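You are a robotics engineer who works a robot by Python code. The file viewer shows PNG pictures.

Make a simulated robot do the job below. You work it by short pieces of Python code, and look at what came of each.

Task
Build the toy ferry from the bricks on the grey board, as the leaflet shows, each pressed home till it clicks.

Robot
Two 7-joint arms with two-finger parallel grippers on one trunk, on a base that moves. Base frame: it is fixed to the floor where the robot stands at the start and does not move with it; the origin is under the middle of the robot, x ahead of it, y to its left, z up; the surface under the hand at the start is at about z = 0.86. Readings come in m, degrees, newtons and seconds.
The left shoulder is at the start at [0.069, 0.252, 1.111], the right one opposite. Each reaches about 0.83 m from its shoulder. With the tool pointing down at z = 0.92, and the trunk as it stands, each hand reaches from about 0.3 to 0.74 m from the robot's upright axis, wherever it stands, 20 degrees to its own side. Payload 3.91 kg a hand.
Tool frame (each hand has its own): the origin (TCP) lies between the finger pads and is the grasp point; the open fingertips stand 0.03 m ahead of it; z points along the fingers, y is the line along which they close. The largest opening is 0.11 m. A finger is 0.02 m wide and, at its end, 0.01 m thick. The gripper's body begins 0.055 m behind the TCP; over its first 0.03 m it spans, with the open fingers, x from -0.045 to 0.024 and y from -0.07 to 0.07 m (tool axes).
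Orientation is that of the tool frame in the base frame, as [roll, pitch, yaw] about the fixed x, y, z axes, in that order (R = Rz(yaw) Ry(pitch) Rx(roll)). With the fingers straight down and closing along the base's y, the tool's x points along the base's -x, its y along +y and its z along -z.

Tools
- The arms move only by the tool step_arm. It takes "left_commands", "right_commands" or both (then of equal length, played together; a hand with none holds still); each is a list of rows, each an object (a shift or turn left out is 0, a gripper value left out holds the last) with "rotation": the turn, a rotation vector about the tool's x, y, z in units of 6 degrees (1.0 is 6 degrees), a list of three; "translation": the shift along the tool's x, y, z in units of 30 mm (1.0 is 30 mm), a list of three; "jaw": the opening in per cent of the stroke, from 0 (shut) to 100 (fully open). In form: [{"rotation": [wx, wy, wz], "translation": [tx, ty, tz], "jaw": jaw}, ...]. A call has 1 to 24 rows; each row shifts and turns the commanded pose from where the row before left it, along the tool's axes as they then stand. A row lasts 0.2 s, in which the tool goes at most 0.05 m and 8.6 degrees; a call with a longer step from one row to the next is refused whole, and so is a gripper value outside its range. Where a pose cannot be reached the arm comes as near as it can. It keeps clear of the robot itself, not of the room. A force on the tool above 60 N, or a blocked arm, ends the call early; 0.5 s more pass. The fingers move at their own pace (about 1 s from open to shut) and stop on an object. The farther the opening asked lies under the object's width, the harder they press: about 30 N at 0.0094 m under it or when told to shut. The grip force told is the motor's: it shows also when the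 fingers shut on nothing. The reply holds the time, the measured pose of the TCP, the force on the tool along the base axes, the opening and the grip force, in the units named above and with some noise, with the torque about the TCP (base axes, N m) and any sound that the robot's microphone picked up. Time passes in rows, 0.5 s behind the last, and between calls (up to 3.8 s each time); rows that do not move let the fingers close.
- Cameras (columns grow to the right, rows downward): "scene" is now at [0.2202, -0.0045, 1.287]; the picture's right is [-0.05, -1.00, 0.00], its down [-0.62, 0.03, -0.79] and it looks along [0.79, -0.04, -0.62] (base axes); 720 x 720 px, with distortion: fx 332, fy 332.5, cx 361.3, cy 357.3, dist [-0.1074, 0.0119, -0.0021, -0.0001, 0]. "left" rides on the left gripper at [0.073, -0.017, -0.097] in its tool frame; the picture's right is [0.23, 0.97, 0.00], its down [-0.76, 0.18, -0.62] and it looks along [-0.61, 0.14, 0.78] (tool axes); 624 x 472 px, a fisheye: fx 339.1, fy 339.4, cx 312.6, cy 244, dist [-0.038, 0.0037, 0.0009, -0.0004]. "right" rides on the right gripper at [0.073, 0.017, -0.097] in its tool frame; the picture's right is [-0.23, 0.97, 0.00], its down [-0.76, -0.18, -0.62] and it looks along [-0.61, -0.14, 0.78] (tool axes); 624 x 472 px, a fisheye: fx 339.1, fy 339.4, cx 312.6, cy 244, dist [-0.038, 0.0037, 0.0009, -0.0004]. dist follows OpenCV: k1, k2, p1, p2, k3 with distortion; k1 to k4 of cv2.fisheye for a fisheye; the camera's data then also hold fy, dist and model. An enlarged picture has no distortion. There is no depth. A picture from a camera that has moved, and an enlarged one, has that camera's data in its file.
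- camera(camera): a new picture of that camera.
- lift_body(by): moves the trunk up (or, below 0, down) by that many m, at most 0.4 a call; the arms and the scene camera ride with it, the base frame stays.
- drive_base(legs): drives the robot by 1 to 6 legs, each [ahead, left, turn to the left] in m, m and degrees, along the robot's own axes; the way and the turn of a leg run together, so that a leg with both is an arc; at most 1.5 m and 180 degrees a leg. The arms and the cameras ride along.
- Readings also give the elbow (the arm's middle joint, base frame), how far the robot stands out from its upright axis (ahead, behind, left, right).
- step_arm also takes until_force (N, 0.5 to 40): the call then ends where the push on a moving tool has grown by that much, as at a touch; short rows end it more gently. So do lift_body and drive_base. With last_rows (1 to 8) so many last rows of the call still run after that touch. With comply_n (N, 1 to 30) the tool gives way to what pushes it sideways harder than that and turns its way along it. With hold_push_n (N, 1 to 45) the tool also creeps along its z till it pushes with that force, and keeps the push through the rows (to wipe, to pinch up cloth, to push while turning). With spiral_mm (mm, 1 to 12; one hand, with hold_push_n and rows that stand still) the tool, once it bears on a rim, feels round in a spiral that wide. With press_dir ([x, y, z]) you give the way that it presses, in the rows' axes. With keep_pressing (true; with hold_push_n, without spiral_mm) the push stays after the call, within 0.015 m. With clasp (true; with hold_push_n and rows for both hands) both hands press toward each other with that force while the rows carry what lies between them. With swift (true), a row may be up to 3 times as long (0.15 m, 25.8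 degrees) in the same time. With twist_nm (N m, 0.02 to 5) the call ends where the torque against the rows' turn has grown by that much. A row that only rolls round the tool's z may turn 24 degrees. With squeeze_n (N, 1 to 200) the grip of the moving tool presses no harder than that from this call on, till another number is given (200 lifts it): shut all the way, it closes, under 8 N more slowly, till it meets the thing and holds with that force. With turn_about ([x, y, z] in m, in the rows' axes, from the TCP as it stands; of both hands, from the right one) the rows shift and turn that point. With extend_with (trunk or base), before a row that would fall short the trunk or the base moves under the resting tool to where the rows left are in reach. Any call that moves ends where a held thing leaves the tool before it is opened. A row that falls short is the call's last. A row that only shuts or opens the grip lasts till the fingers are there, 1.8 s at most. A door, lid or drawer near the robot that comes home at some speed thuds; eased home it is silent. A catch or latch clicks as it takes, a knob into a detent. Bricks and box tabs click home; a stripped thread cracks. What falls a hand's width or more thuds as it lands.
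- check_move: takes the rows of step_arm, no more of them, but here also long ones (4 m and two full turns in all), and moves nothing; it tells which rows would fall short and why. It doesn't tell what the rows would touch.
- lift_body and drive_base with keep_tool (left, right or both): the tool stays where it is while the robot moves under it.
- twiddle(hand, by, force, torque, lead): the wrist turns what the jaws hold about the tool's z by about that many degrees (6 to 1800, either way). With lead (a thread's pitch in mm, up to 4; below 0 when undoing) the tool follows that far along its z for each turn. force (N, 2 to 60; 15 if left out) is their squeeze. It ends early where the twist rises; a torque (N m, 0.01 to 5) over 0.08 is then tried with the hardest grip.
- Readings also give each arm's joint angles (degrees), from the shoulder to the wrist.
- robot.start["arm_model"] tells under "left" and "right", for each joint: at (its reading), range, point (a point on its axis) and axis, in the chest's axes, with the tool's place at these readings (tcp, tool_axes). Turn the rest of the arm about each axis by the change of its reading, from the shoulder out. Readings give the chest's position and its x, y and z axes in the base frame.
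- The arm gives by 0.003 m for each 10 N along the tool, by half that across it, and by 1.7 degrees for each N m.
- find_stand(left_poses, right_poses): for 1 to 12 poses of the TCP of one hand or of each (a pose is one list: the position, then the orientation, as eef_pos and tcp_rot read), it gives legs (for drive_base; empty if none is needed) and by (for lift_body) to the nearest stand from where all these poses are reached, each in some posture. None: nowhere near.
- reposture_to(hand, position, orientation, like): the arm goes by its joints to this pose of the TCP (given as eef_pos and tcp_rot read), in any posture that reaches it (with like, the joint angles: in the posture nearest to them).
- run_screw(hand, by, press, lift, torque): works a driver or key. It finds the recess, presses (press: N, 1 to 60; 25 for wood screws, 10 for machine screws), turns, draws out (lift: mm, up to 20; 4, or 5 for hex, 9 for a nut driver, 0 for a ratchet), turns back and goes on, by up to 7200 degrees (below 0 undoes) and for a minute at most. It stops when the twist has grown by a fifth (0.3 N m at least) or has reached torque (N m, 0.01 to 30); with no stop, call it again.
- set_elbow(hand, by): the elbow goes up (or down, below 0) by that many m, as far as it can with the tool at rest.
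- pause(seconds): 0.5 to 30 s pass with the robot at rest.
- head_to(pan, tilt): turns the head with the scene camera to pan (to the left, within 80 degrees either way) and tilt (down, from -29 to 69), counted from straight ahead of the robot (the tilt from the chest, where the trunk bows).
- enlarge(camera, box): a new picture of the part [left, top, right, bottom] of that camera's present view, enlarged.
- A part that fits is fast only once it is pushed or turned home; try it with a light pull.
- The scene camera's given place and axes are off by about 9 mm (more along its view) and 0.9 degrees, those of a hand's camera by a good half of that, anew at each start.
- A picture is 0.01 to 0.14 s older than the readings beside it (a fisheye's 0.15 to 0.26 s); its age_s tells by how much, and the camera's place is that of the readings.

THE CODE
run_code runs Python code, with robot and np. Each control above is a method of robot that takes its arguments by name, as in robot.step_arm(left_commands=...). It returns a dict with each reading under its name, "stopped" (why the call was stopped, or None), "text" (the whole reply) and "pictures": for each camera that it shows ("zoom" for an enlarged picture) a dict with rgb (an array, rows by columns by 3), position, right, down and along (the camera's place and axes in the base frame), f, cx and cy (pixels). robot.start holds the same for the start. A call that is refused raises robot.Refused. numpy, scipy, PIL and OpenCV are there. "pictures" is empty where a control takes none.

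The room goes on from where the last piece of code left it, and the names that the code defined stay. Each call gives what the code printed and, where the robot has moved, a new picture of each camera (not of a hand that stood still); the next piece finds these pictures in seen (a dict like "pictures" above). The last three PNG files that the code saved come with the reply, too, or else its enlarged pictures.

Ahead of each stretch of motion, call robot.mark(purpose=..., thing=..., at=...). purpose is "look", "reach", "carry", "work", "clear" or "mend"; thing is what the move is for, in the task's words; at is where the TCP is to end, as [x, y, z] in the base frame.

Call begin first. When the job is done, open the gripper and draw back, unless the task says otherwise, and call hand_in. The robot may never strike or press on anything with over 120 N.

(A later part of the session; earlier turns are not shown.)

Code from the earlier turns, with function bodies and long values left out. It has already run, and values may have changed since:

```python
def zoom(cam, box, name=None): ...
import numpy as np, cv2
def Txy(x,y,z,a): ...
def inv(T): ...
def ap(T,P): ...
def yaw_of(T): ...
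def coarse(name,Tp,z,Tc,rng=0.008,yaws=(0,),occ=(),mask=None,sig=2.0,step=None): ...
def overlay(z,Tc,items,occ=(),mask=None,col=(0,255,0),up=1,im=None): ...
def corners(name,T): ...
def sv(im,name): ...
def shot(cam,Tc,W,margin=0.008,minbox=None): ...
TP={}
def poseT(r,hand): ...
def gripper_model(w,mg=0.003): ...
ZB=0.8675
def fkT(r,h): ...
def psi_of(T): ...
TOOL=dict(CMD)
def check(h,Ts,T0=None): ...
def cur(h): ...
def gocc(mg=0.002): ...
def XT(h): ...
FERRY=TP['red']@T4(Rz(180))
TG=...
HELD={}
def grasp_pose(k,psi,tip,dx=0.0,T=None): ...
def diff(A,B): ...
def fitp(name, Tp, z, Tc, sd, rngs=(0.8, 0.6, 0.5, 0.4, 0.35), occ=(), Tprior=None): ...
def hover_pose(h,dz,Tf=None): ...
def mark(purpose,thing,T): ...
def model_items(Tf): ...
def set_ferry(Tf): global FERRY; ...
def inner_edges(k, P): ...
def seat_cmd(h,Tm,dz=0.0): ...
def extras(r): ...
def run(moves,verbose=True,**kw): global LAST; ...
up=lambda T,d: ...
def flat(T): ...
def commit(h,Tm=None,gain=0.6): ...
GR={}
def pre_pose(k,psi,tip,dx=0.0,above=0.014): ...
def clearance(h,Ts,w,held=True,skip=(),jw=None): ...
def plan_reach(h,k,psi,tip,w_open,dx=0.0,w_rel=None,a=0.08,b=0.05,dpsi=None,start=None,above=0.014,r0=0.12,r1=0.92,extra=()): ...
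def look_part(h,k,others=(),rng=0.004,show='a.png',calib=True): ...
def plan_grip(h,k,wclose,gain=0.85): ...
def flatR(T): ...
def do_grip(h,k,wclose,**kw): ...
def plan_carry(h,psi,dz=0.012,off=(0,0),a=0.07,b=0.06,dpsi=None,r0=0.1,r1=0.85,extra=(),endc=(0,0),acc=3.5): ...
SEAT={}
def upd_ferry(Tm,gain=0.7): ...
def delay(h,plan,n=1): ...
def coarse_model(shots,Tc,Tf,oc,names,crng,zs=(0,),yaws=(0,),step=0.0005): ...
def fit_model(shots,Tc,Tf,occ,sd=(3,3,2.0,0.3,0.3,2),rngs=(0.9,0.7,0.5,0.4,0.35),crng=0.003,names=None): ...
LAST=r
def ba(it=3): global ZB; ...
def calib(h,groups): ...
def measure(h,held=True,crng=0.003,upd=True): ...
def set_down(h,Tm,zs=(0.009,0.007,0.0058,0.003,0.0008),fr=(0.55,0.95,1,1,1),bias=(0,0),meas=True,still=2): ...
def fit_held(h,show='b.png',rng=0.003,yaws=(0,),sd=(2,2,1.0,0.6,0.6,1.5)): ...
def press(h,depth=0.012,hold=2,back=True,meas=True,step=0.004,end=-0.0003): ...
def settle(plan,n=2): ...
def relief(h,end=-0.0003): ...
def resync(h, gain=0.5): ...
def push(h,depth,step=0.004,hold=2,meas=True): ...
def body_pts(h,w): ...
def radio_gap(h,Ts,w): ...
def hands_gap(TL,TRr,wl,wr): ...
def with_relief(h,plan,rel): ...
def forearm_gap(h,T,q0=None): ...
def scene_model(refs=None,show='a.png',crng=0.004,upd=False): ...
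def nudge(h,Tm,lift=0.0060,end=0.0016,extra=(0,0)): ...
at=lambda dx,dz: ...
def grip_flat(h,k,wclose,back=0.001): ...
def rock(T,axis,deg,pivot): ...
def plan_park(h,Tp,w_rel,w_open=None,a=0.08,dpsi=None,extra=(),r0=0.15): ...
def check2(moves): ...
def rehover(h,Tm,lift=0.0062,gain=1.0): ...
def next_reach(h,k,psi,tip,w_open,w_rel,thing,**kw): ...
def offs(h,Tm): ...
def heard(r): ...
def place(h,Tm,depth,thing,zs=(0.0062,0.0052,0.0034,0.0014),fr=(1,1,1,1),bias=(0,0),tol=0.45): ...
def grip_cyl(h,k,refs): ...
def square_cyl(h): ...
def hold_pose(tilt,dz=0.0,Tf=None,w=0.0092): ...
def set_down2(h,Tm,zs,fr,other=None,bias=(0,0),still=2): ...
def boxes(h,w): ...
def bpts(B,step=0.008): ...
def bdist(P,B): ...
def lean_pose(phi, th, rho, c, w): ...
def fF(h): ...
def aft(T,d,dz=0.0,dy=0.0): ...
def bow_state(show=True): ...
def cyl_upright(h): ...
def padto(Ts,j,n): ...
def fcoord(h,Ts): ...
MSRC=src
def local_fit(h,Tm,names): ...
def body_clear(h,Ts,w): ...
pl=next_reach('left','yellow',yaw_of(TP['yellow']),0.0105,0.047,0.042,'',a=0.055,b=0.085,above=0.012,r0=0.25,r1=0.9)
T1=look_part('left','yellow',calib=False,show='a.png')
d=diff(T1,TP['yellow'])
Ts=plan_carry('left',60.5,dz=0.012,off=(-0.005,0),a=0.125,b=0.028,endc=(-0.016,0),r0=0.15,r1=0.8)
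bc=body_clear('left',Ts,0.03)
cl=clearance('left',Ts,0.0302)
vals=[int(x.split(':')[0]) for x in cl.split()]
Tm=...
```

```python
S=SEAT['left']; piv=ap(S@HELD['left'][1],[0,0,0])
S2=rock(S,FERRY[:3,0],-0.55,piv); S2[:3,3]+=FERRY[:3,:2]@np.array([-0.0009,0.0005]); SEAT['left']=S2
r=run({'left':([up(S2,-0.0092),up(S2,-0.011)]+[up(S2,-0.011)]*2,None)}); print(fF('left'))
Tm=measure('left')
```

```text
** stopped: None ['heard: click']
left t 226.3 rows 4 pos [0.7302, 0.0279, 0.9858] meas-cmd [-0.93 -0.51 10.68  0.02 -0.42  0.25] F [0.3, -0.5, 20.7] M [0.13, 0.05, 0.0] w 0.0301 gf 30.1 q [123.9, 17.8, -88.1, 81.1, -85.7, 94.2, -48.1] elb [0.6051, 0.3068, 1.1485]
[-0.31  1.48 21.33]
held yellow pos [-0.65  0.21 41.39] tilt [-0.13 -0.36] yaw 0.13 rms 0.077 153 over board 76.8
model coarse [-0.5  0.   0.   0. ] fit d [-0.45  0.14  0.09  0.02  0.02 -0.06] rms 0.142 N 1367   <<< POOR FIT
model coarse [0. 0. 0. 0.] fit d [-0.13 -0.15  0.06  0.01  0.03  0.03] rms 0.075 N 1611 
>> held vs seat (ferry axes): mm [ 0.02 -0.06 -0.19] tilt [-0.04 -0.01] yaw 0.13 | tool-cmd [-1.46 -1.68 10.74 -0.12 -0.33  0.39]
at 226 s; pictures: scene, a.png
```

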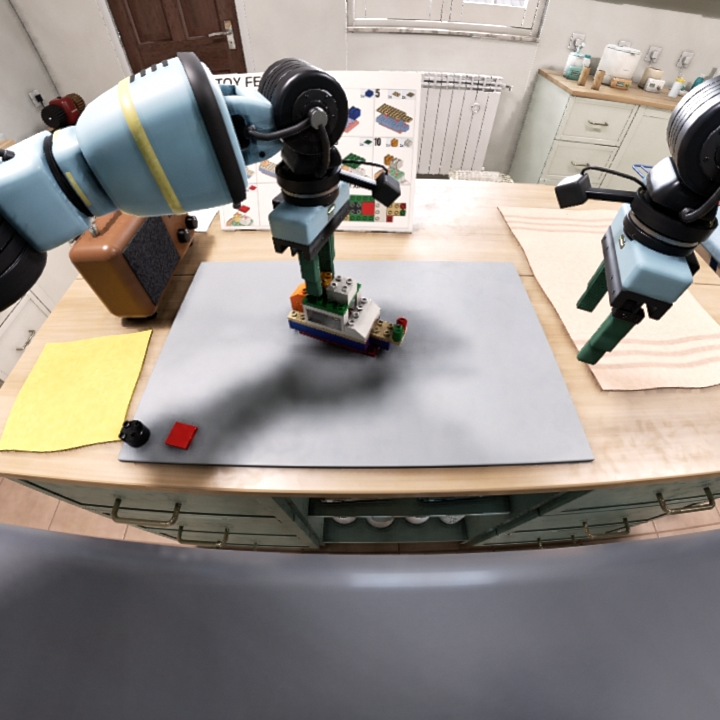

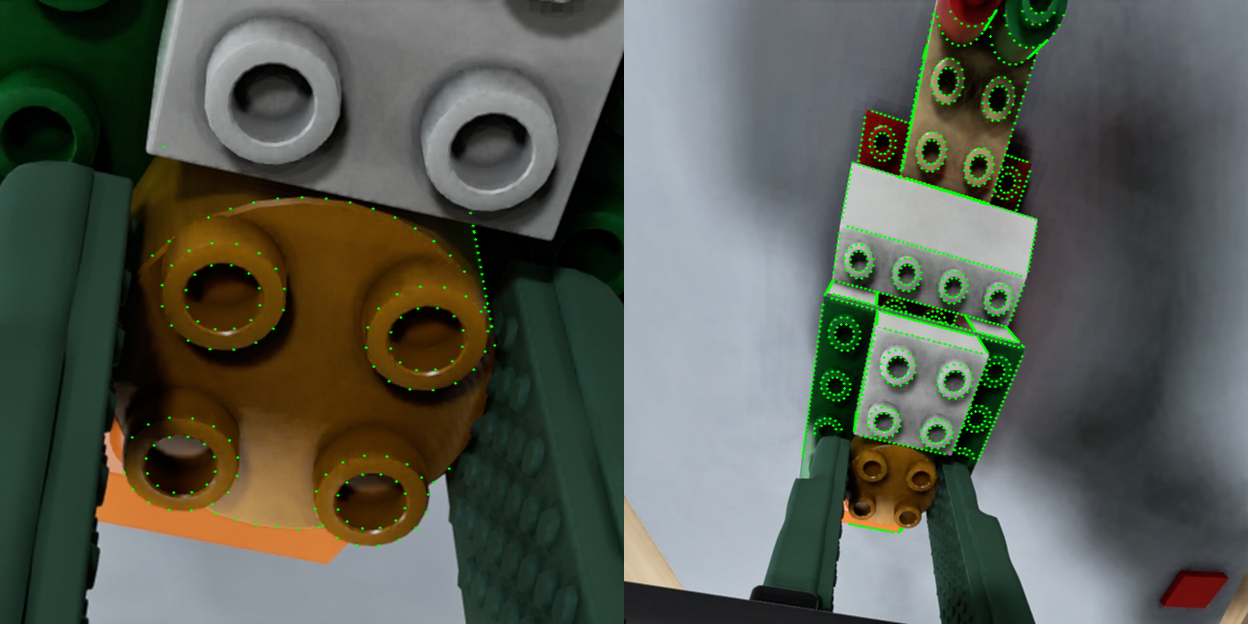

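```python
commit('left')
pl=next_reach('left','tile',yaw_of(TP['tile']),0.0,0.047,0.042,'',a=0.075,b=0.06,above=0.014,r0=0.25,r1=0.9)
for T,j in zip(*pl): print('L',(ap(inv(FERRY),ap(T,[0,0,0.032]))*1000).round(1),round(psi_of(T),1),j)
bc=body_clear('left',pl[0],0.047); print(bc); cl=clearance('left',pl[0],0.03,held=False,jw=pl[1]); print(cl); print(forearm_gap('left',pl[0][-1]))
i0=[i for i,j in enumerate(pl[1]) if j][0]
vals=[int(x.split(':')[0]) for x in cl.split()][i0:]
assert min(vals)>=3 and min(bc)>20 and 'every row' in check('left',pl[0])
mark('reach','red tile',grasp_pose('tile',*GR['tile']))
r=run({'left':settle(pl,3)})
T1=look_part('left','tile',calib=False,show='a.png'); resync('left',0.5)
sv(zoom('scene',[275,250,420,375])['rgb'],'c.png')
```

```text
rows 13 clear 0:green 4:yellow 4:yellow 3:yellow 19:yellow 26:yellow 40:yellow 63:green 86:tile 65:tile 43:tile 26:tile 19:tile
every row is in reach
L [-33.6   0.3  80.8] 60.2 None
L [-33.6   0.3  86.1] 60.2 None
L [-33.6   0.3  86.1] 60.2 0.042
L [-33.6   0.2  93.6] 60.2 None
L [-35.7  -5.5 114.8] 60.2 None
L [-47.6 -38.1 125.6] 60.2 None
L [-60.3 -73.1 121.5] 61.0 None
L [ -72.8 -107.3  112.7] 62.8 None
L [ -85.  -140.8  101.1] 64.9 None
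L [ -96.8 -173.4   86.9] 67.1 None
L [-108.2 -204.8   69.9] 69.0 None
L [-118.6 -233.3   48. ] 70.3 0.047
L [-123.1 -245.6   30. ] 70.3 None
L [-123.6 -246.9   22.7] 70.3 None
[67, 72, 72, 80, 101, 112, 108, 102, 106, 120, 137, 154, 162, 161]
0:green 0:yellow 4:yellow 4:yellow 3:yellow 19:yellow 26:yellow 40:yellow 63:green 86:tile 65:tile 43:tile 26:tile 19:tile
(np.float64(0.0), array([119.,  62., -92., 137., -91.,  89., -27.]), array([0.494, 0.53 , 1.119]), 'axis to radio mm', 253)
left t 230.1 rows 17 pos [0.5609, 0.2278, 0.9215] meas-cmd [-0.11 -1.28 -0.88 -0.28  0.1  -0.02] F [-0.2, -0.5, 0.1] M [0.0, -0.02, -0.01] w 0.047 gf 0.0 q [119.1, 61.4, -91.2, 137.0, -90.3, 89.2, -26.1] elb [0.4941, 0.5311, 1.1153]
part tile seen-map [-0.15 -0.54  0.64 -0.05  0.03 -0.2 ] rms 0.068 120 | tool-cmd [-1.04 -2.9   0.09 -0.32  0.09  0.18]
at 230 s; pictures: scene, left, a.png, c.png
```

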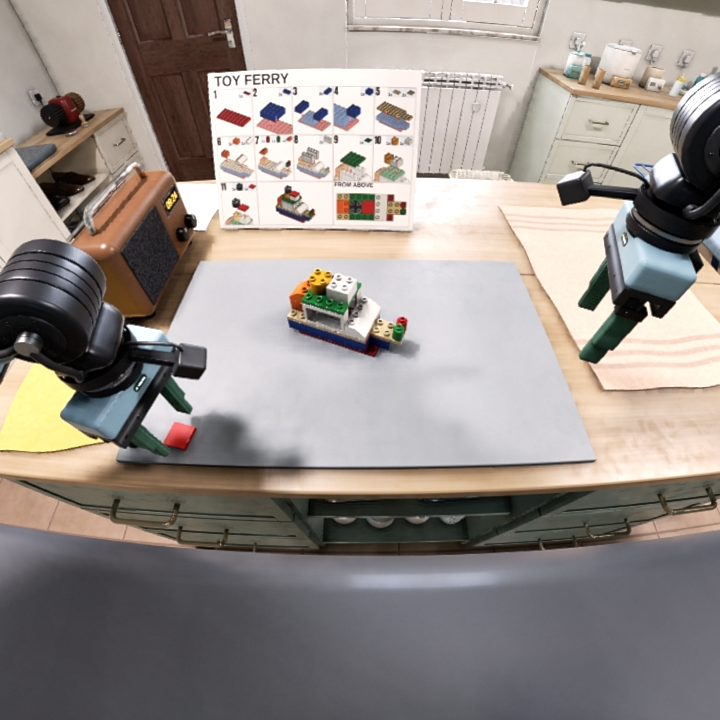

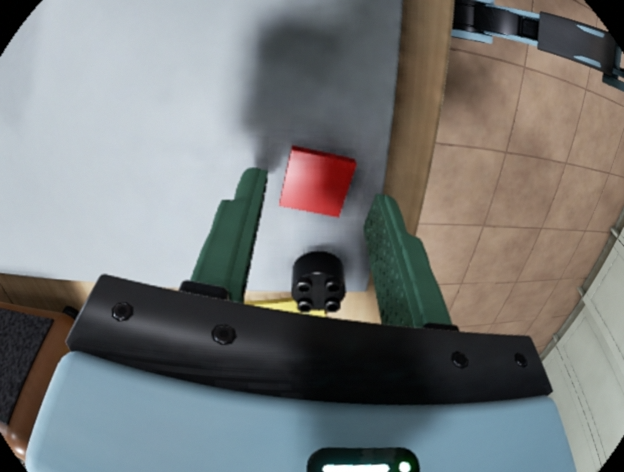

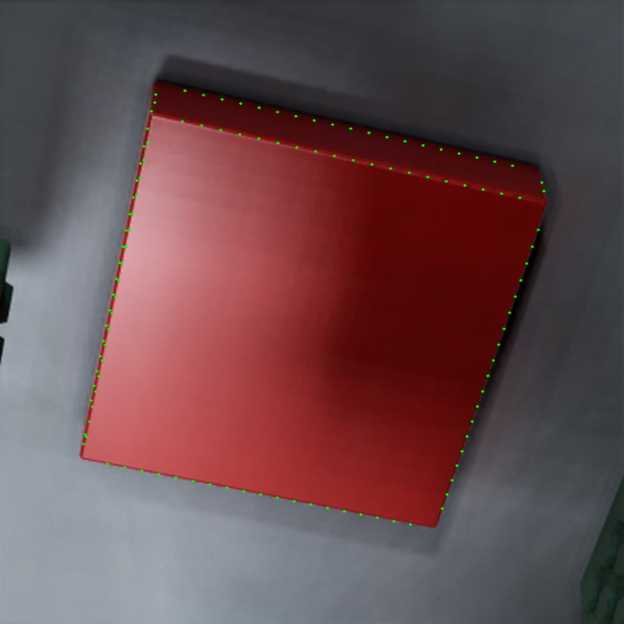

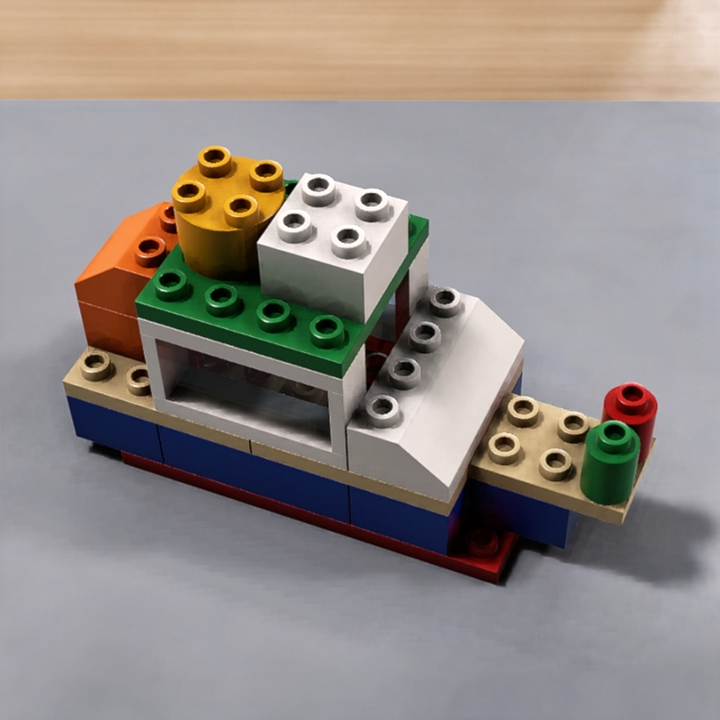

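```python
r=grip_flat('left','tile',0.0185)
H0=HELD['left'][1].copy()
fit_held('left',show='b.png',rng=0.0012,sd=(1,1,1,0.2,0.2,1))
```

```text
** stopped: None ['a touch in row 7; it went on from row 9']
left t 232.7 rows 10 pos [0.5614, 0.2293, 0.9016] meas-cmd [-0.15 -1.1   6.5   0.22  0.03 -0.15] F [0.0, 0.2, -0.8] M [-0.01, 0.05, 0.0] w 0.0307 gf 29.9 q [116.2, 61.4, -92.5, 136.6, -94.2, 87.9, -26.9] elb [0.4974, 0.5304, 1.1041]
tcp z over board minus 30: 4.0
held tile pos [ 0.92 -0.17 32.54] tilt [-1.95 -0.12] yaw -0.15 rms 0.04 69 over board 1.6
held tile pos [ 0.99 -0.15 32.4 ] tilt [-2.04 -0.13] yaw -0.16 rms 0.029 69 over board 1.8
at 233 s; pictures: scene, left, b.png
```

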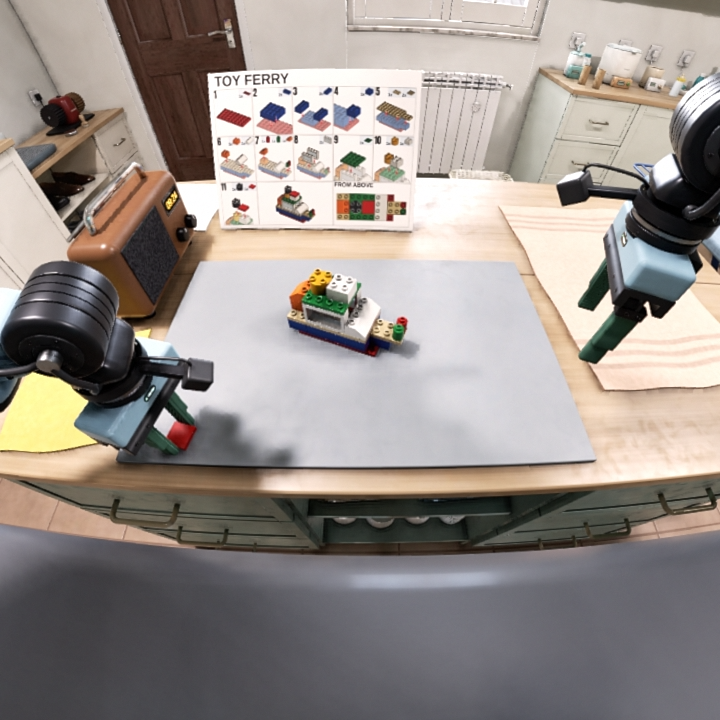

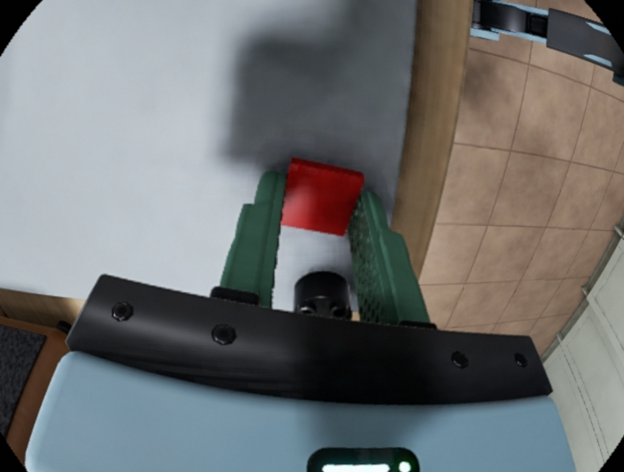

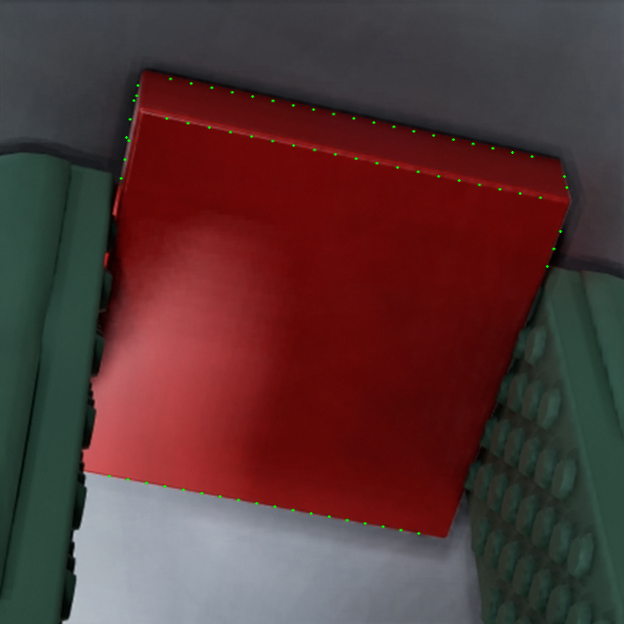

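```python
h='left';k='tile'; Tc=cur(h); Tt=TOOL[h]; print('z over board: vis',(Tt[2,3]-ZB)*1000,'read',(poseT(LAST,h)[2,3]-ZB)*1000,'fk',(fkT(LAST,h)[2,3]-ZB)*1000)
T=Tt@HELD[h][1]; z=shot(h,Tc,corners(k,T),margin=0.003); ims=[]
for name,occ in (('wide',[(gripper_model(LAST[h+'_grip_width']+0.003,0.0),Tt)]),('std',gocc(0.0012))):
    for sd in ((2,2,2,0.03,0.03,1),(2,2,2,3,3,1)):
        T0=Txy(T[0,3],T[1,3],Tt[2,3]-0.0329,yaw_of(T)); T1,_=coarse(k,T0,z,Tc,rng=0.002,occ=occ,step=0.0003); T1,mt=fitp(k,T1,z,Tc,sd,occ=occ)
        H1=inv(Tt)@T1; print(name,sd[3],'pos',(H1[:3,3]*1000).round(2),'tilt',np.degrees(H1[:2,2]).round(2),'rms',round(mt['rms'],3),len(mt['P']))
        if name=='wide': ims.append(overlay(z,Tc,[(k,T1)],occ))
sv(np.hstack(ims),'a.png'); sv(z['rgb'],'b.png'); sv(zoom('scene',[145,405,215,470])['rgb'],'c.png')
```

```text
z over board: vis 34.19197878769265 read 33.91695961446794 fk 33.82309609137035
wide 0.03 pos [-0.42  0.28 34.59] tilt [-0.21  0.06] rms 0.099 111
wide 3 pos [ 0.68 -0.07 32.96] tilt [-1.86 -0.25] rms 0.055 105
std 0.03 pos [-0.68  0.12 35.03] tilt [-0.21  0.07] rms 0.035 64
std 3 pos [ 1.09 -0.29 32.32] tilt [-2.31  0.19] rms 0.024 69
at 233 s; pictures: a.png, b.png, c.png
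```

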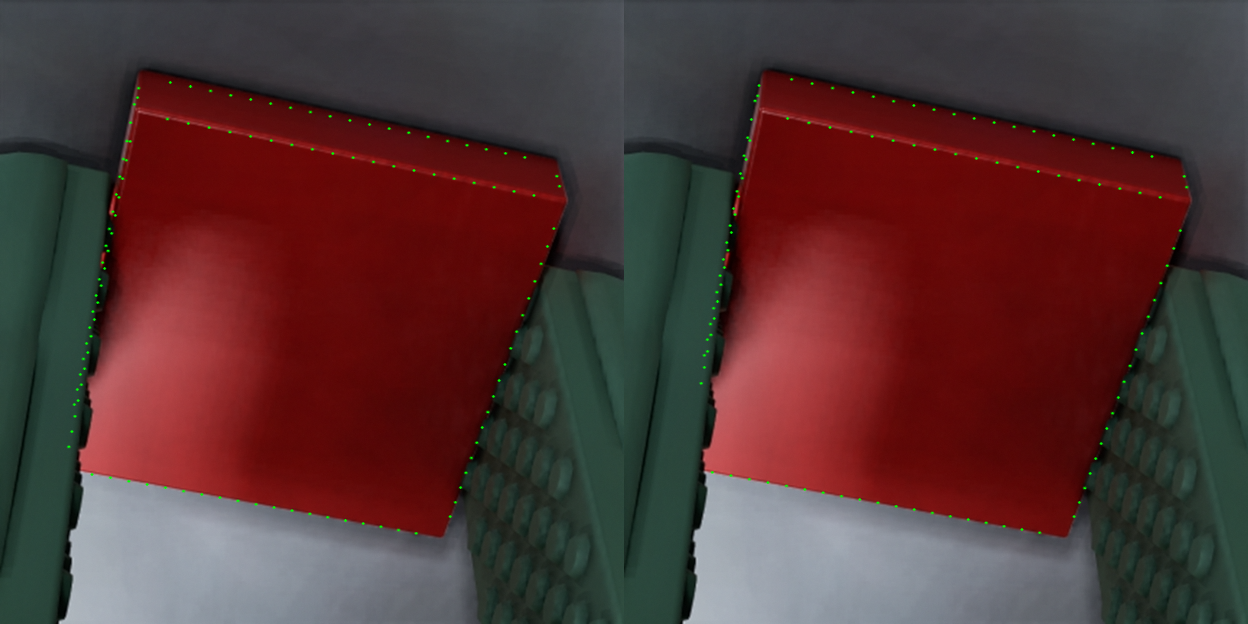

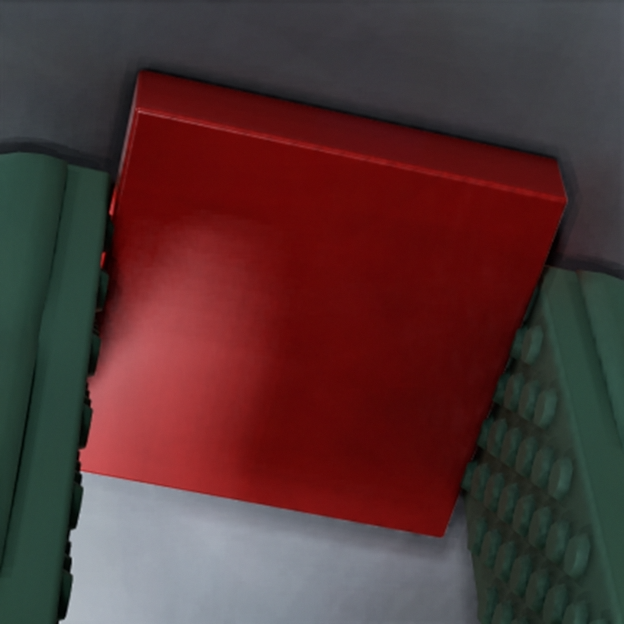

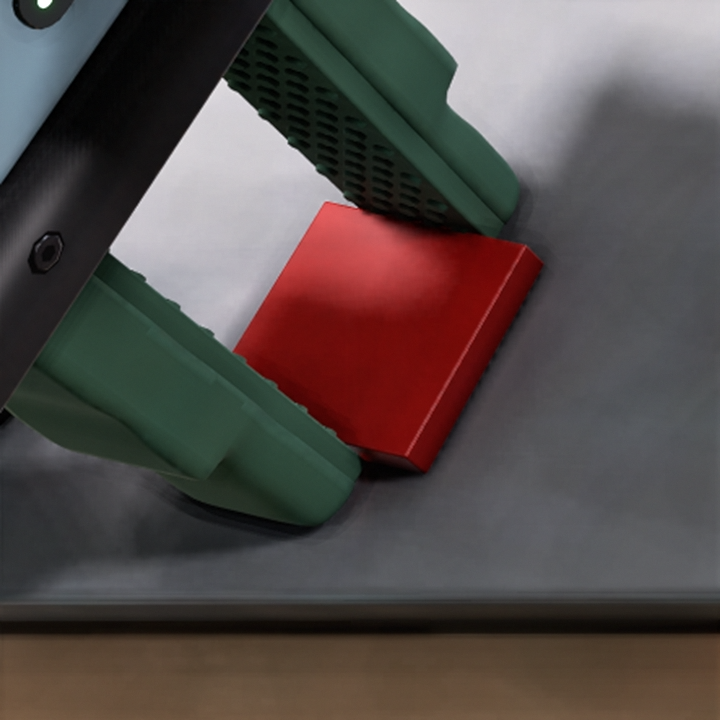

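```python
import glob,os
from PIL import Image
fs=sorted(glob.glob('*_zoom.png'),key=lambda s:int(s.split('_')[0])); print(os.getcwd(),fs[-8:])
try: print(Image.open(fs[-5]).info)
except Exception as e: print(e)
Ts_=cur('scene'); zs=shot('scene',Ts_,corners(k,T),margin=0.006); occ=[(gripper_model(LAST[h+'_grip_width']+0.001,0.001),Tt)]
for tilt0 in (0,-2):
    T0=Txy(T[0,3],T[1,3],ZB,yaw_of(T)); T0=rock(T0,Tt[:3,1],tilt0,T0[:3,3]); T1,_=coarse(k,T0,zs,Ts_,rng=0.003,occ=occ,step=0.0003)
    T1,mt=fitp(k,T1,zs,Ts_,(2,2,1,3,3,0.1),occ=occ); H1=inv(Tt)@T1; print('scene: pos',(H1[:3,3]*1000).round(2),'tilt',np.degrees(H1[:2,2]).round(2),'rms',round(mt['rms'],3),len(mt['P']))
sv(overlay(zs,Ts_,[(k,T1)],occ),'a.png')
```

```text
/workdir/runs/start0 []
list index out of range
scene: pos [ 0.93  1.09 34.54] tilt [ 0.22 -0.37] rms 0.045 74
scene: pos [ 0.89  1.08 34.59] tilt [ 0.24 -0.38] rms 0.043 74
at 233 s; pictures: a.png
```

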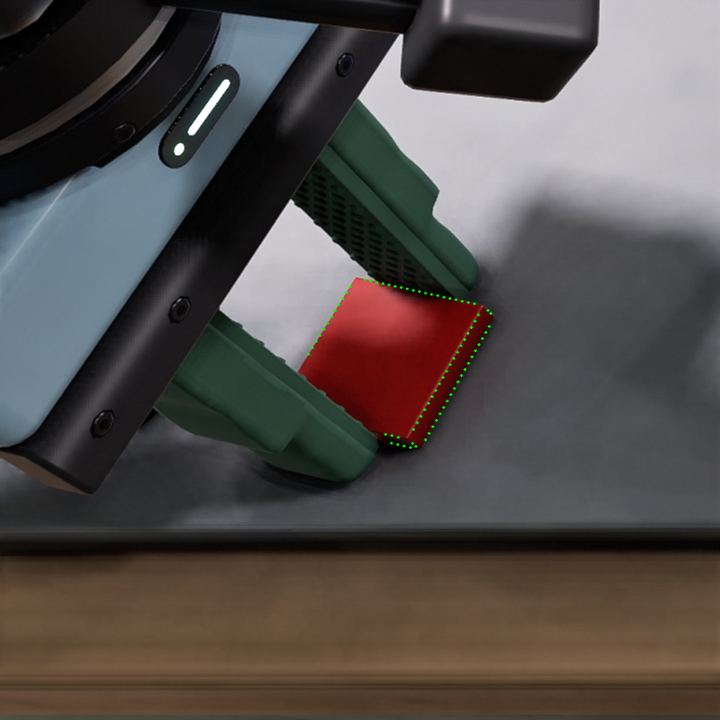

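```python
occ=[(gripper_model(LAST[h+'_grip_width']+0.002,0.0),Tt)]
T0=Txy(T[0,3],T[1,3],Tt[2,3]-0.0335,yaw_of(T)); T1,_=coarse(k,T0,z,Tc,rng=0.002,occ=occ,step=0.0003); T1,mt=fitp(k,T1,z,Tc,(2,2,0.02,0.03,0.03,1),occ=occ)
H1=inv(Tt)@T1; print((H1[:3,3]*1000).round(2),np.degrees(H1[:2,2]).round(2),mt['rms'],(np.degrees(np.arctan2(H1[1,0],H1[0,0]))+45)%90-45)
HELD['left']=('tile',H1); HT=H1.copy()
src=MSRC.replace("if MOD[HELD[h][0]]['nx']==1 else","if (MOD[HELD[h][0]]['nx']==1 or HELD[h][0]=='tile') else"); exec(src); MSRC=src
resync('left',0.5)
Ts=plan_carry('left',60.5,dz=0.012,a=0.11,b=0.04,r0=0.15,r1=0.8)
fcoord('left',Ts); bc=body_clear('left',Ts,0.03); print(bc)
cl=clearance('left',Ts,0.0307); vals=[int(x.split(':')[0]) for x in cl.split()]
assert min(vals)>=6 and min(vals[:-2])>=14 and min(bc)>=18
mark('carry','red tile',hover_pose('left',0))
r=run({'left':settle((Ts,None),4)})
Tm=measure('left'); Tl=local_fit('left',Tm,['green','white22','yellow'])
```

```text
[4.10e-01 2.00e-02 3.35e+01] [-0.21  0.07] 0.04556623930879672 -0.11960053975906249
rows 12 clear 25:black 25:black 29:black 52:black 86:black 93:green 65:green 42:yellow 27:yellow 23:yellow 13:yellow 7:white22
every row is in reach
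[-124.3 -246.6    6.3] 69.9
[-123.9 -245.7   23.7] 69.9
[-119.7 -237.3   50.8] 69.9
[-106.5 -211.2   78.4] 68.6
[ -90.1 -178.8   96.3] 66.7
[ -72.8 -144.4  109. ] 64.6
[ -55.  -109.2  118.2] 62.6
[-36.9 -73.4 124.5] 60.9
[-18.7 -37.3 127.2] 60.2
[ -5.8 -11.6 124.3] 60.2
[-1.000e-01 -3.000e-01  1.138e+02] 60.2
[1.00e-01 0.00e+00 1.08e+02] 60.2
[157, 161, 160, 147, 130, 115, 110, 112, 115, 112, 101, 96]
left t 236.0 rows 16 pos [0.7164, 0.0014, 1.0072] meas-cmd [ 1.95  1.8  -1.98  0.19  0.12 -0.07] F [0.0, 0.3, 0.5] M [0.0, -0.01, 0.0] w 0.0307 gf 29.6 q [126.4, 14.0, -86.6, 79.9, -83.4, 96.7, -45.4] elb [0.6011, 0.2846, 1.1623]
held tile pos [ 0.23  0.24 33.5 ] tilt [-0.24  0.06] yaw -0.46 rms 0.141 67 over board 107.9
model coarse [-0.5  1.5  0.   0. ] fit d [-0.43  1.74  0.87  0.14  0.08 -0.06] rms 0.175 N 1437   <<< POOR FIT
model coarse [0. 0. 0. 0.] fit d [-0.   -0.17  0.07 -0.05 -0.06  0.09] rms 0.082 N 2230 
>> held vs seat (ferry axes): mm [-0.71 -1.15 10.99] tilt [-0.27  0.16] yaw 0.5 | tool-cmd [ 0.95  0.67 -0.06  0.05  0.12  0.18]
model coarse [0. 0. 0. 0.] fit d [-0.14  0.06 -0.26  0.04  0.03  0.1 ] rms 0.083 N 355 
local offs [-0.62 -1.14 11.25]
at 236 s; pictures: scene, left, a.png, b.png
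```

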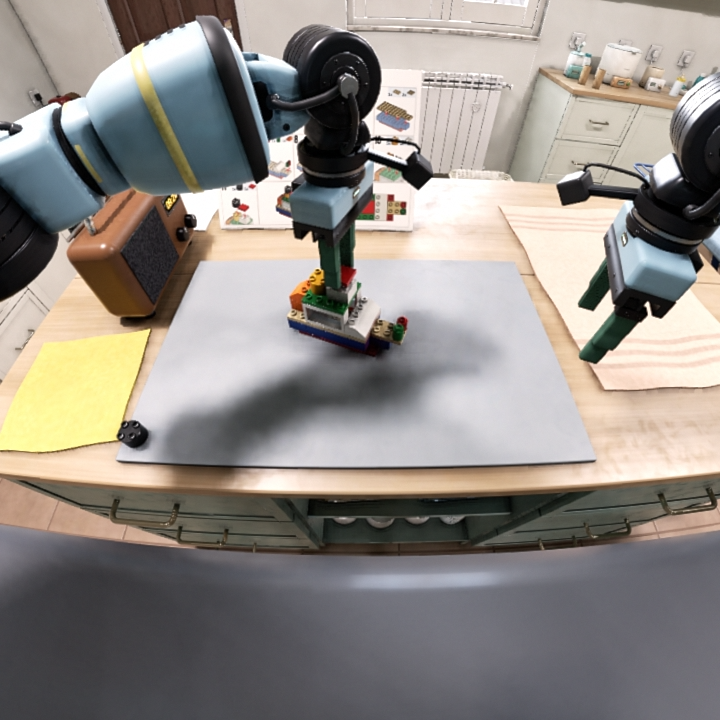

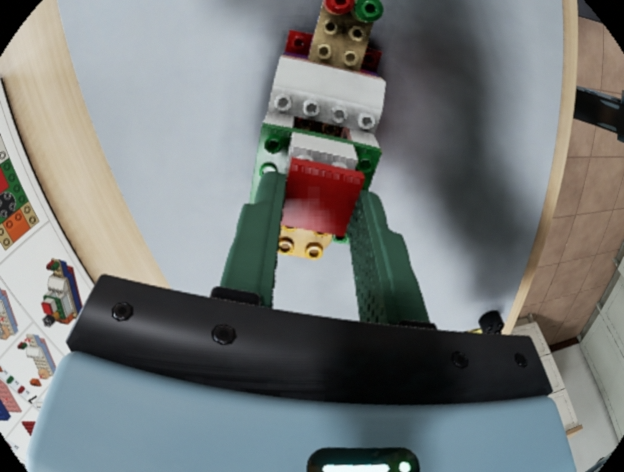

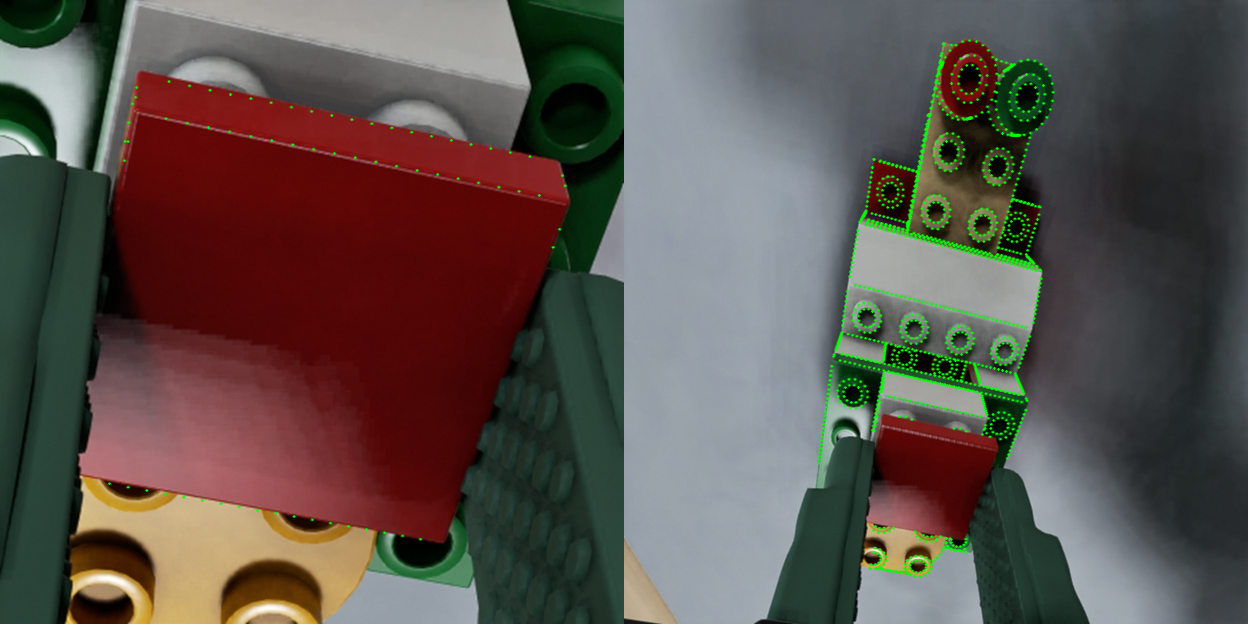

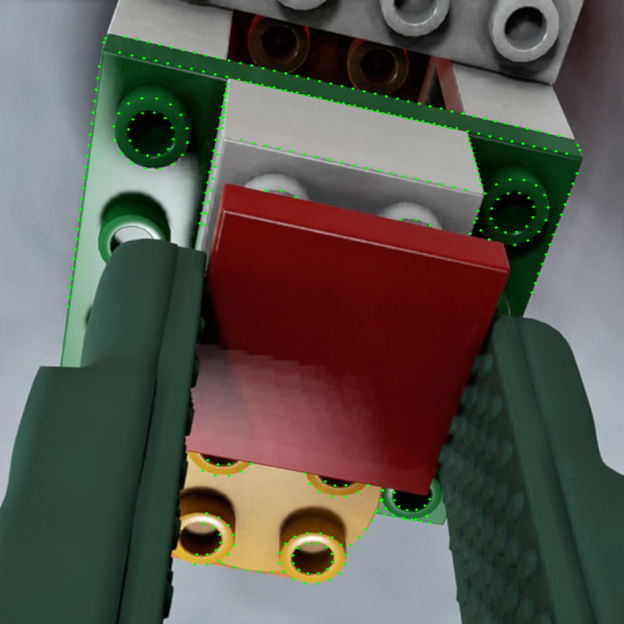

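```python
h='left';k='tile'; Tc=cur(h); Tt=TOOL[h]; T=Tt@HELD[h][1]
z=shot(h,Tc,corners(k,T),margin=0.003); occ=[(gripper_model(LAST[h+'_grip_width']+0.001,0.0005),Tt)]
T1,mt=fitp(k,T,z,Tc,(2,2,2,0.03,0.03,1),occ=occ); H1=inv(Tt)@T1; print('hand free z',(H1[:3,3]*1000).round(2),round(mt['rms'],3),len(mt['P']),(np.degrees(np.arctan2(H1[1,0],H1[0,0]))+45)%90-45)
a=overlay(z,Tc,[(k,T1)],occ)
T2,mt=fitp(k,T,z,Tc,(2,2,2,3,3,1),occ=occ); H2=inv(Tt)@T2; print('hand free all',(H2[:3,3]*1000).round(2),np.degrees(H2[:2,2]).round(2),round(mt['rms'],3),len(mt['P']))
print('in ferry (hand cam): z-free',((inv(Tm)@T1)[:3,3]*1000).round(2),'fixed',((inv(Tm)@T)[:3,3]*1000).round(2))
Tsn=cur('scene'); occ2=[(gripper_model(LAST[h+'_grip_width'],0.002),Tt),(k,T)]
zs=shot('scene',Tsn,np.vstack([corners(q,FERRY@TG[q]) for q in('green','white22','yellow','winR','slopeW')]),margin=0.002)
Tf,oc,ms=fit_model([zs],Tsn,FERRY,occ2,crng=0.003,sd=(3,3,1,0.2,0.2,2))
Tg=Tf@inv(Tm)@T; occ3=[(gripper_model(LAST[h+'_grip_width'],0.001),Tf@inv(Tm)@Tt)]
T3,_=coarse(k,Tg,zs,Tsn,rng=0.0015,occ=occ3,step=0.0003); T3,mt=fitp(k,T3,zs,Tsn,(2,0.1,2,0.1,0.1,0.1),occ=occ3,Tprior=Tg)
print('in ferry (scene cam)',((inv(Tf)@T3)[:3,3]*1000).round(2),round(mt['rms'],3),len(mt['P']),'part x axis in ferry',(inv(Tf)@T3)[:3,0].round(2))
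sv(a,'a.png'); sv(overlay(zs,Tsn,[(k,T3)]+[(q,Tf@TG[q]) for q in('green','white22','yellow')],oc[:-1]),'b.png')
```

```text
hand free z [-0.69  0.55 34.95] 0.028 63 0.05331655493614562
hand free all [ 0.51 -0.04 33.16] [-1.7   0.02] 0.044 87
in ferry (hand cam): z-free [ -1.62  -1.47 105.54] fixed [ -0.71  -1.15 106.99]
model coarse [ 1.  -1.5  1.5  0. ] fit d [ 0.38 -0.63  0.47  0.01 -0.03  0.09] rms 0.097 N 2195 
in ferry (scene cam) [ -0.14  -1.14 107.83] 0.073 51 part x axis in ferry [-1.   -0.01 -0.  ]
at 236 s; pictures: a.png, b.png
```

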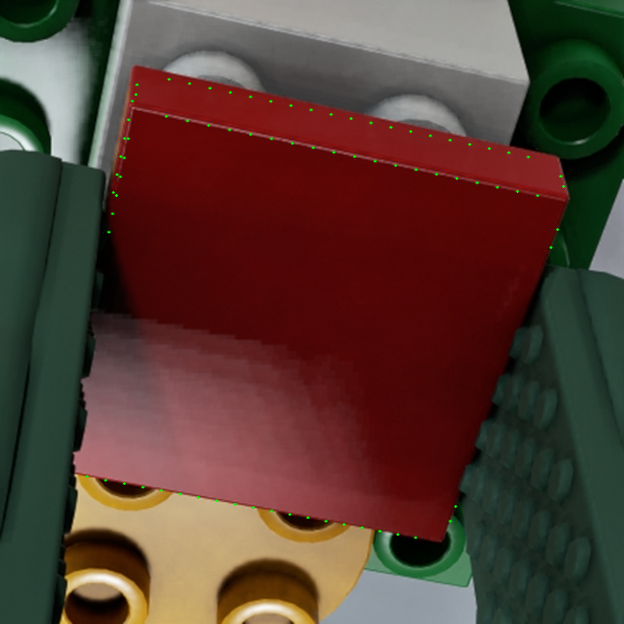

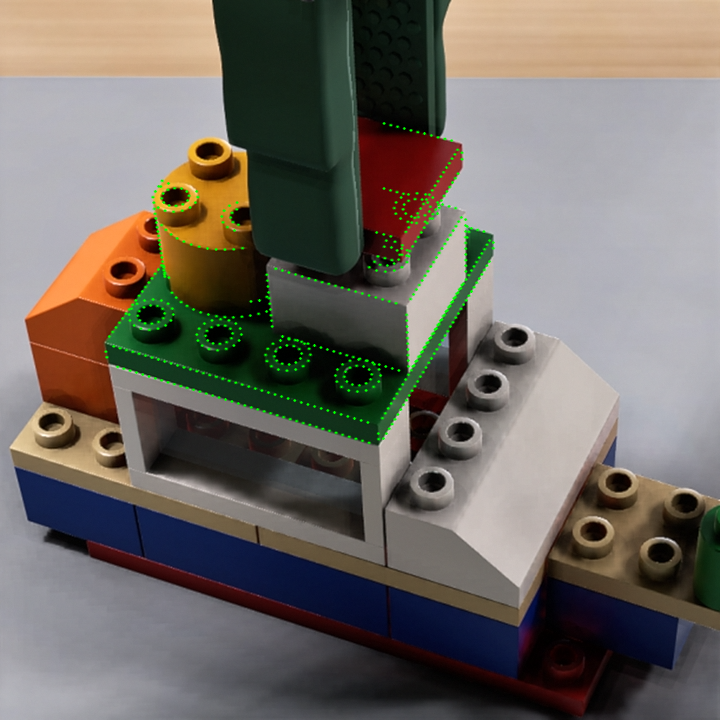

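```python
res=[]
for rep in range(3):
    zs2=shot('scene',Tsn,corners(k,T3),margin=0.012,minbox=60)
    Tw,_,_=fit_model([zs2],Tsn,Tf,occ2,crng=0,rngs=(0.7,0.5,0.35),sd=(1,1,1,0.1,0.1,0.3),names=['green','white22','yellow'])
    Tg=Tw@inv(Tf)@T3; Tg=Txy(Tg[0,3],Tg[1,3],Tg[2,3],yaw_of(Tw@inv(Tm)@Tt@H2)); 
    T4_,mt=fitp(k,Tg,zs2,Tsn,(2,0.1,2,0.2,3,0.1),occ=occ3); E=inv(Tw)@T4_
    print((E[:3,3]*1000).round(2),'up axis in ferry',np.degrees(E[:2,2]).round(2),round(mt['rms'],3),len(mt['P']))
print('tool z in ferry',np.degrees(-(inv(Tm)@Tt)[:2,2]).round(2),'H2 hypothesis',np.degrees((inv(Tm)@Tt@H2)[:2,2]).round(2))
sv(overlay(zs2,Tsn,[(k,T4_)],occ3),'a.png'); sv(zs2['rgb'],'b.png')
```

```text
model coarse [0. 0. 0. 0.] fit d [ 0.1  -0.18  0.05 -0.02  0.02 -0.03] rms 0.067 N 319 
[ -0.18  -1.14 108.34] up axis in ferry [1.28 0.18] 0.031 51
model coarse [0. 0. 0. 0.] fit d [ 0.1  -0.18  0.05 -0.02  0.02 -0.03] rms 0.066 N 320 
[ -0.18  -1.14 108.34] up axis in ferry [1.3  0.19] 0.031 51
model coarse [0. 0. 0. 0.] fit d [ 0.1  -0.18  0.05 -0.02  0.02 -0.03] rms 0.066 N 320 
[ -0.17  -1.14 108.34] up axis in ferry [1.27 0.19] 0.027 51
tool z in ferry [-0.03  0.22] H2 hypothesis [-1.74  0.2 ]
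at 236 s; pictures: a.png, b.png
```

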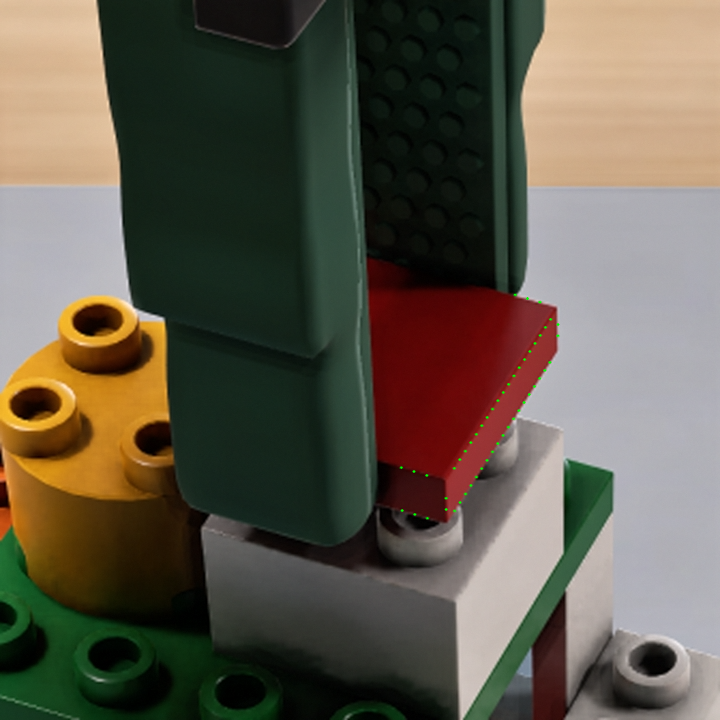

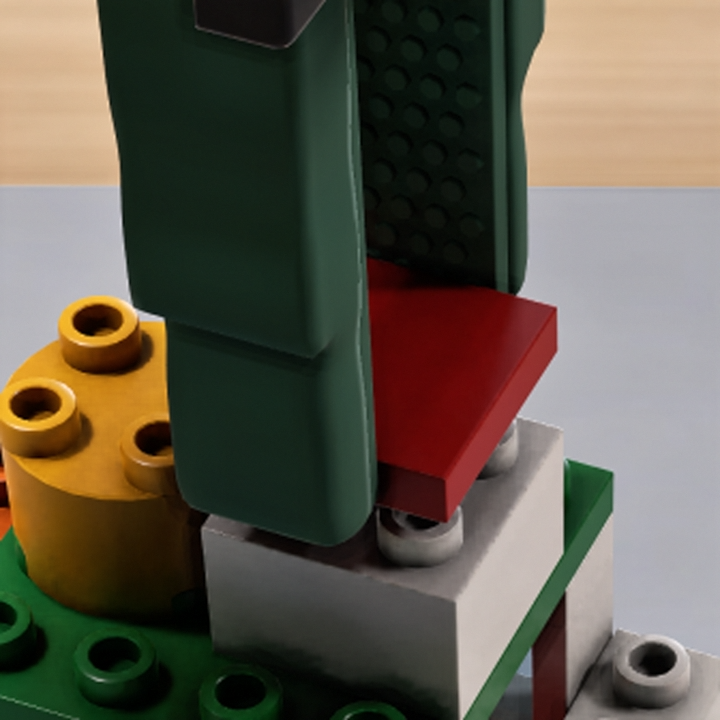

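```python
Hf=HT.copy(); Hf[:3,:3]=np.round(HT[:3,:3]); Hf[:3,3]=[0.00068,0.0,0.0329]; HELD['left']=('tile',Hf)
_fit_held=fit_held
def fit_held(h,*a,**kw):
    k,H=HELD[h]; im=_fit_held(h,*a,**kw)
    if k=='tile': HELD[h]=(k,H)
    return im
print(offs('left',Tm).round(2))
Tm=place('left',Tm,0.009,'red tile',zs=(0.008,0.0062,0.0052,0.0034,0.0016),fr=(0.8,1,1,1,1),tol=0.45); print(fF('left'))
```

```text
[-0.26 -0.91 11.59]
left t 237.5 rows 7 pos [0.7147, 0.0011, 0.9998] meas-cmd [-0.87  1.54  0.93  0.16 -0.23 -0.04] F [1.4, 1.0, 2.3] M [0.0, -0.02, 0.02] w 0.0307 gf 30.1 q [125.7, 14.1, -87.0, 80.6, -84.4, 95.7, -45.0] elb [0.605, 0.287, 1.1575]
held tile pos [ 0.49  0.05 32.9 ] tilt [-0.03 -0.  ] yaw -0.18 rms 0.15 68 over board 99.3
model coarse [ 0.5 -0.5  0.   0. ] fit d [ 0.41 -0.23 -0.2   0.16  0.13 -0.08] rms 0.172 N 1451   <<< POOR FIT
model coarse [0. 0. 0. 0.] fit d [-0.04 -0.22 -0.03 -0.08 -0.02  0.05] rms 0.082 N 2078 
>> held vs seat (ferry axes): mm [ 0.03 -0.1   3.5 ] tilt [ 0.17 -0.28] yaw 0.08 | tool-cmd [-1.2  -0.05  1.    0.12 -0.28  0.21]
** stopped: None ['heard: click']
left t 238.8 rows 6 pos [0.7153, 0.0001, 0.9968] meas-cmd [-0.27  0.54  8.53  0.06 -0.41  0.06] F [0.7, 0.9, 17.5] M [0.13, 0.01, 0.04] w 0.0307 gf 30.2 q [125.4, 14.1, -87.2, 80.7, -84.8, 95.4, -44.9] elb [0.6056, 0.288, 1.1541]
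mean force [0.8, 0.41, 16.09]
held tile pos [ 0.6   0.05 32.9 ] tilt [-0.04 -0.  ] yaw -0.37 rms 0.111 69 over board 96.1
model coarse [1. 1. 0. 0.] fit d [ 0.84  1.15 -0.11  0.09 -0.01 -0.06] rms 0.169 N 1446   <<< POOR FIT
model coarse [0. 0. 0. 0.] fit d [-0.05 -0.23 -0.06 -0.09 -0.07  0.06] rms 0.082 N 2095 
>> held vs seat (ferry axes): mm [ 0.11 -0.08  0.32] tilt [ 0.28 -0.47] yaw 0.08 | tool-cmd [-0.33 -0.95  8.46 -0.01 -0.33  0.23]
[-0.75  0.49 16.09]
at 239 s; pictures: scene, left, a.png
```

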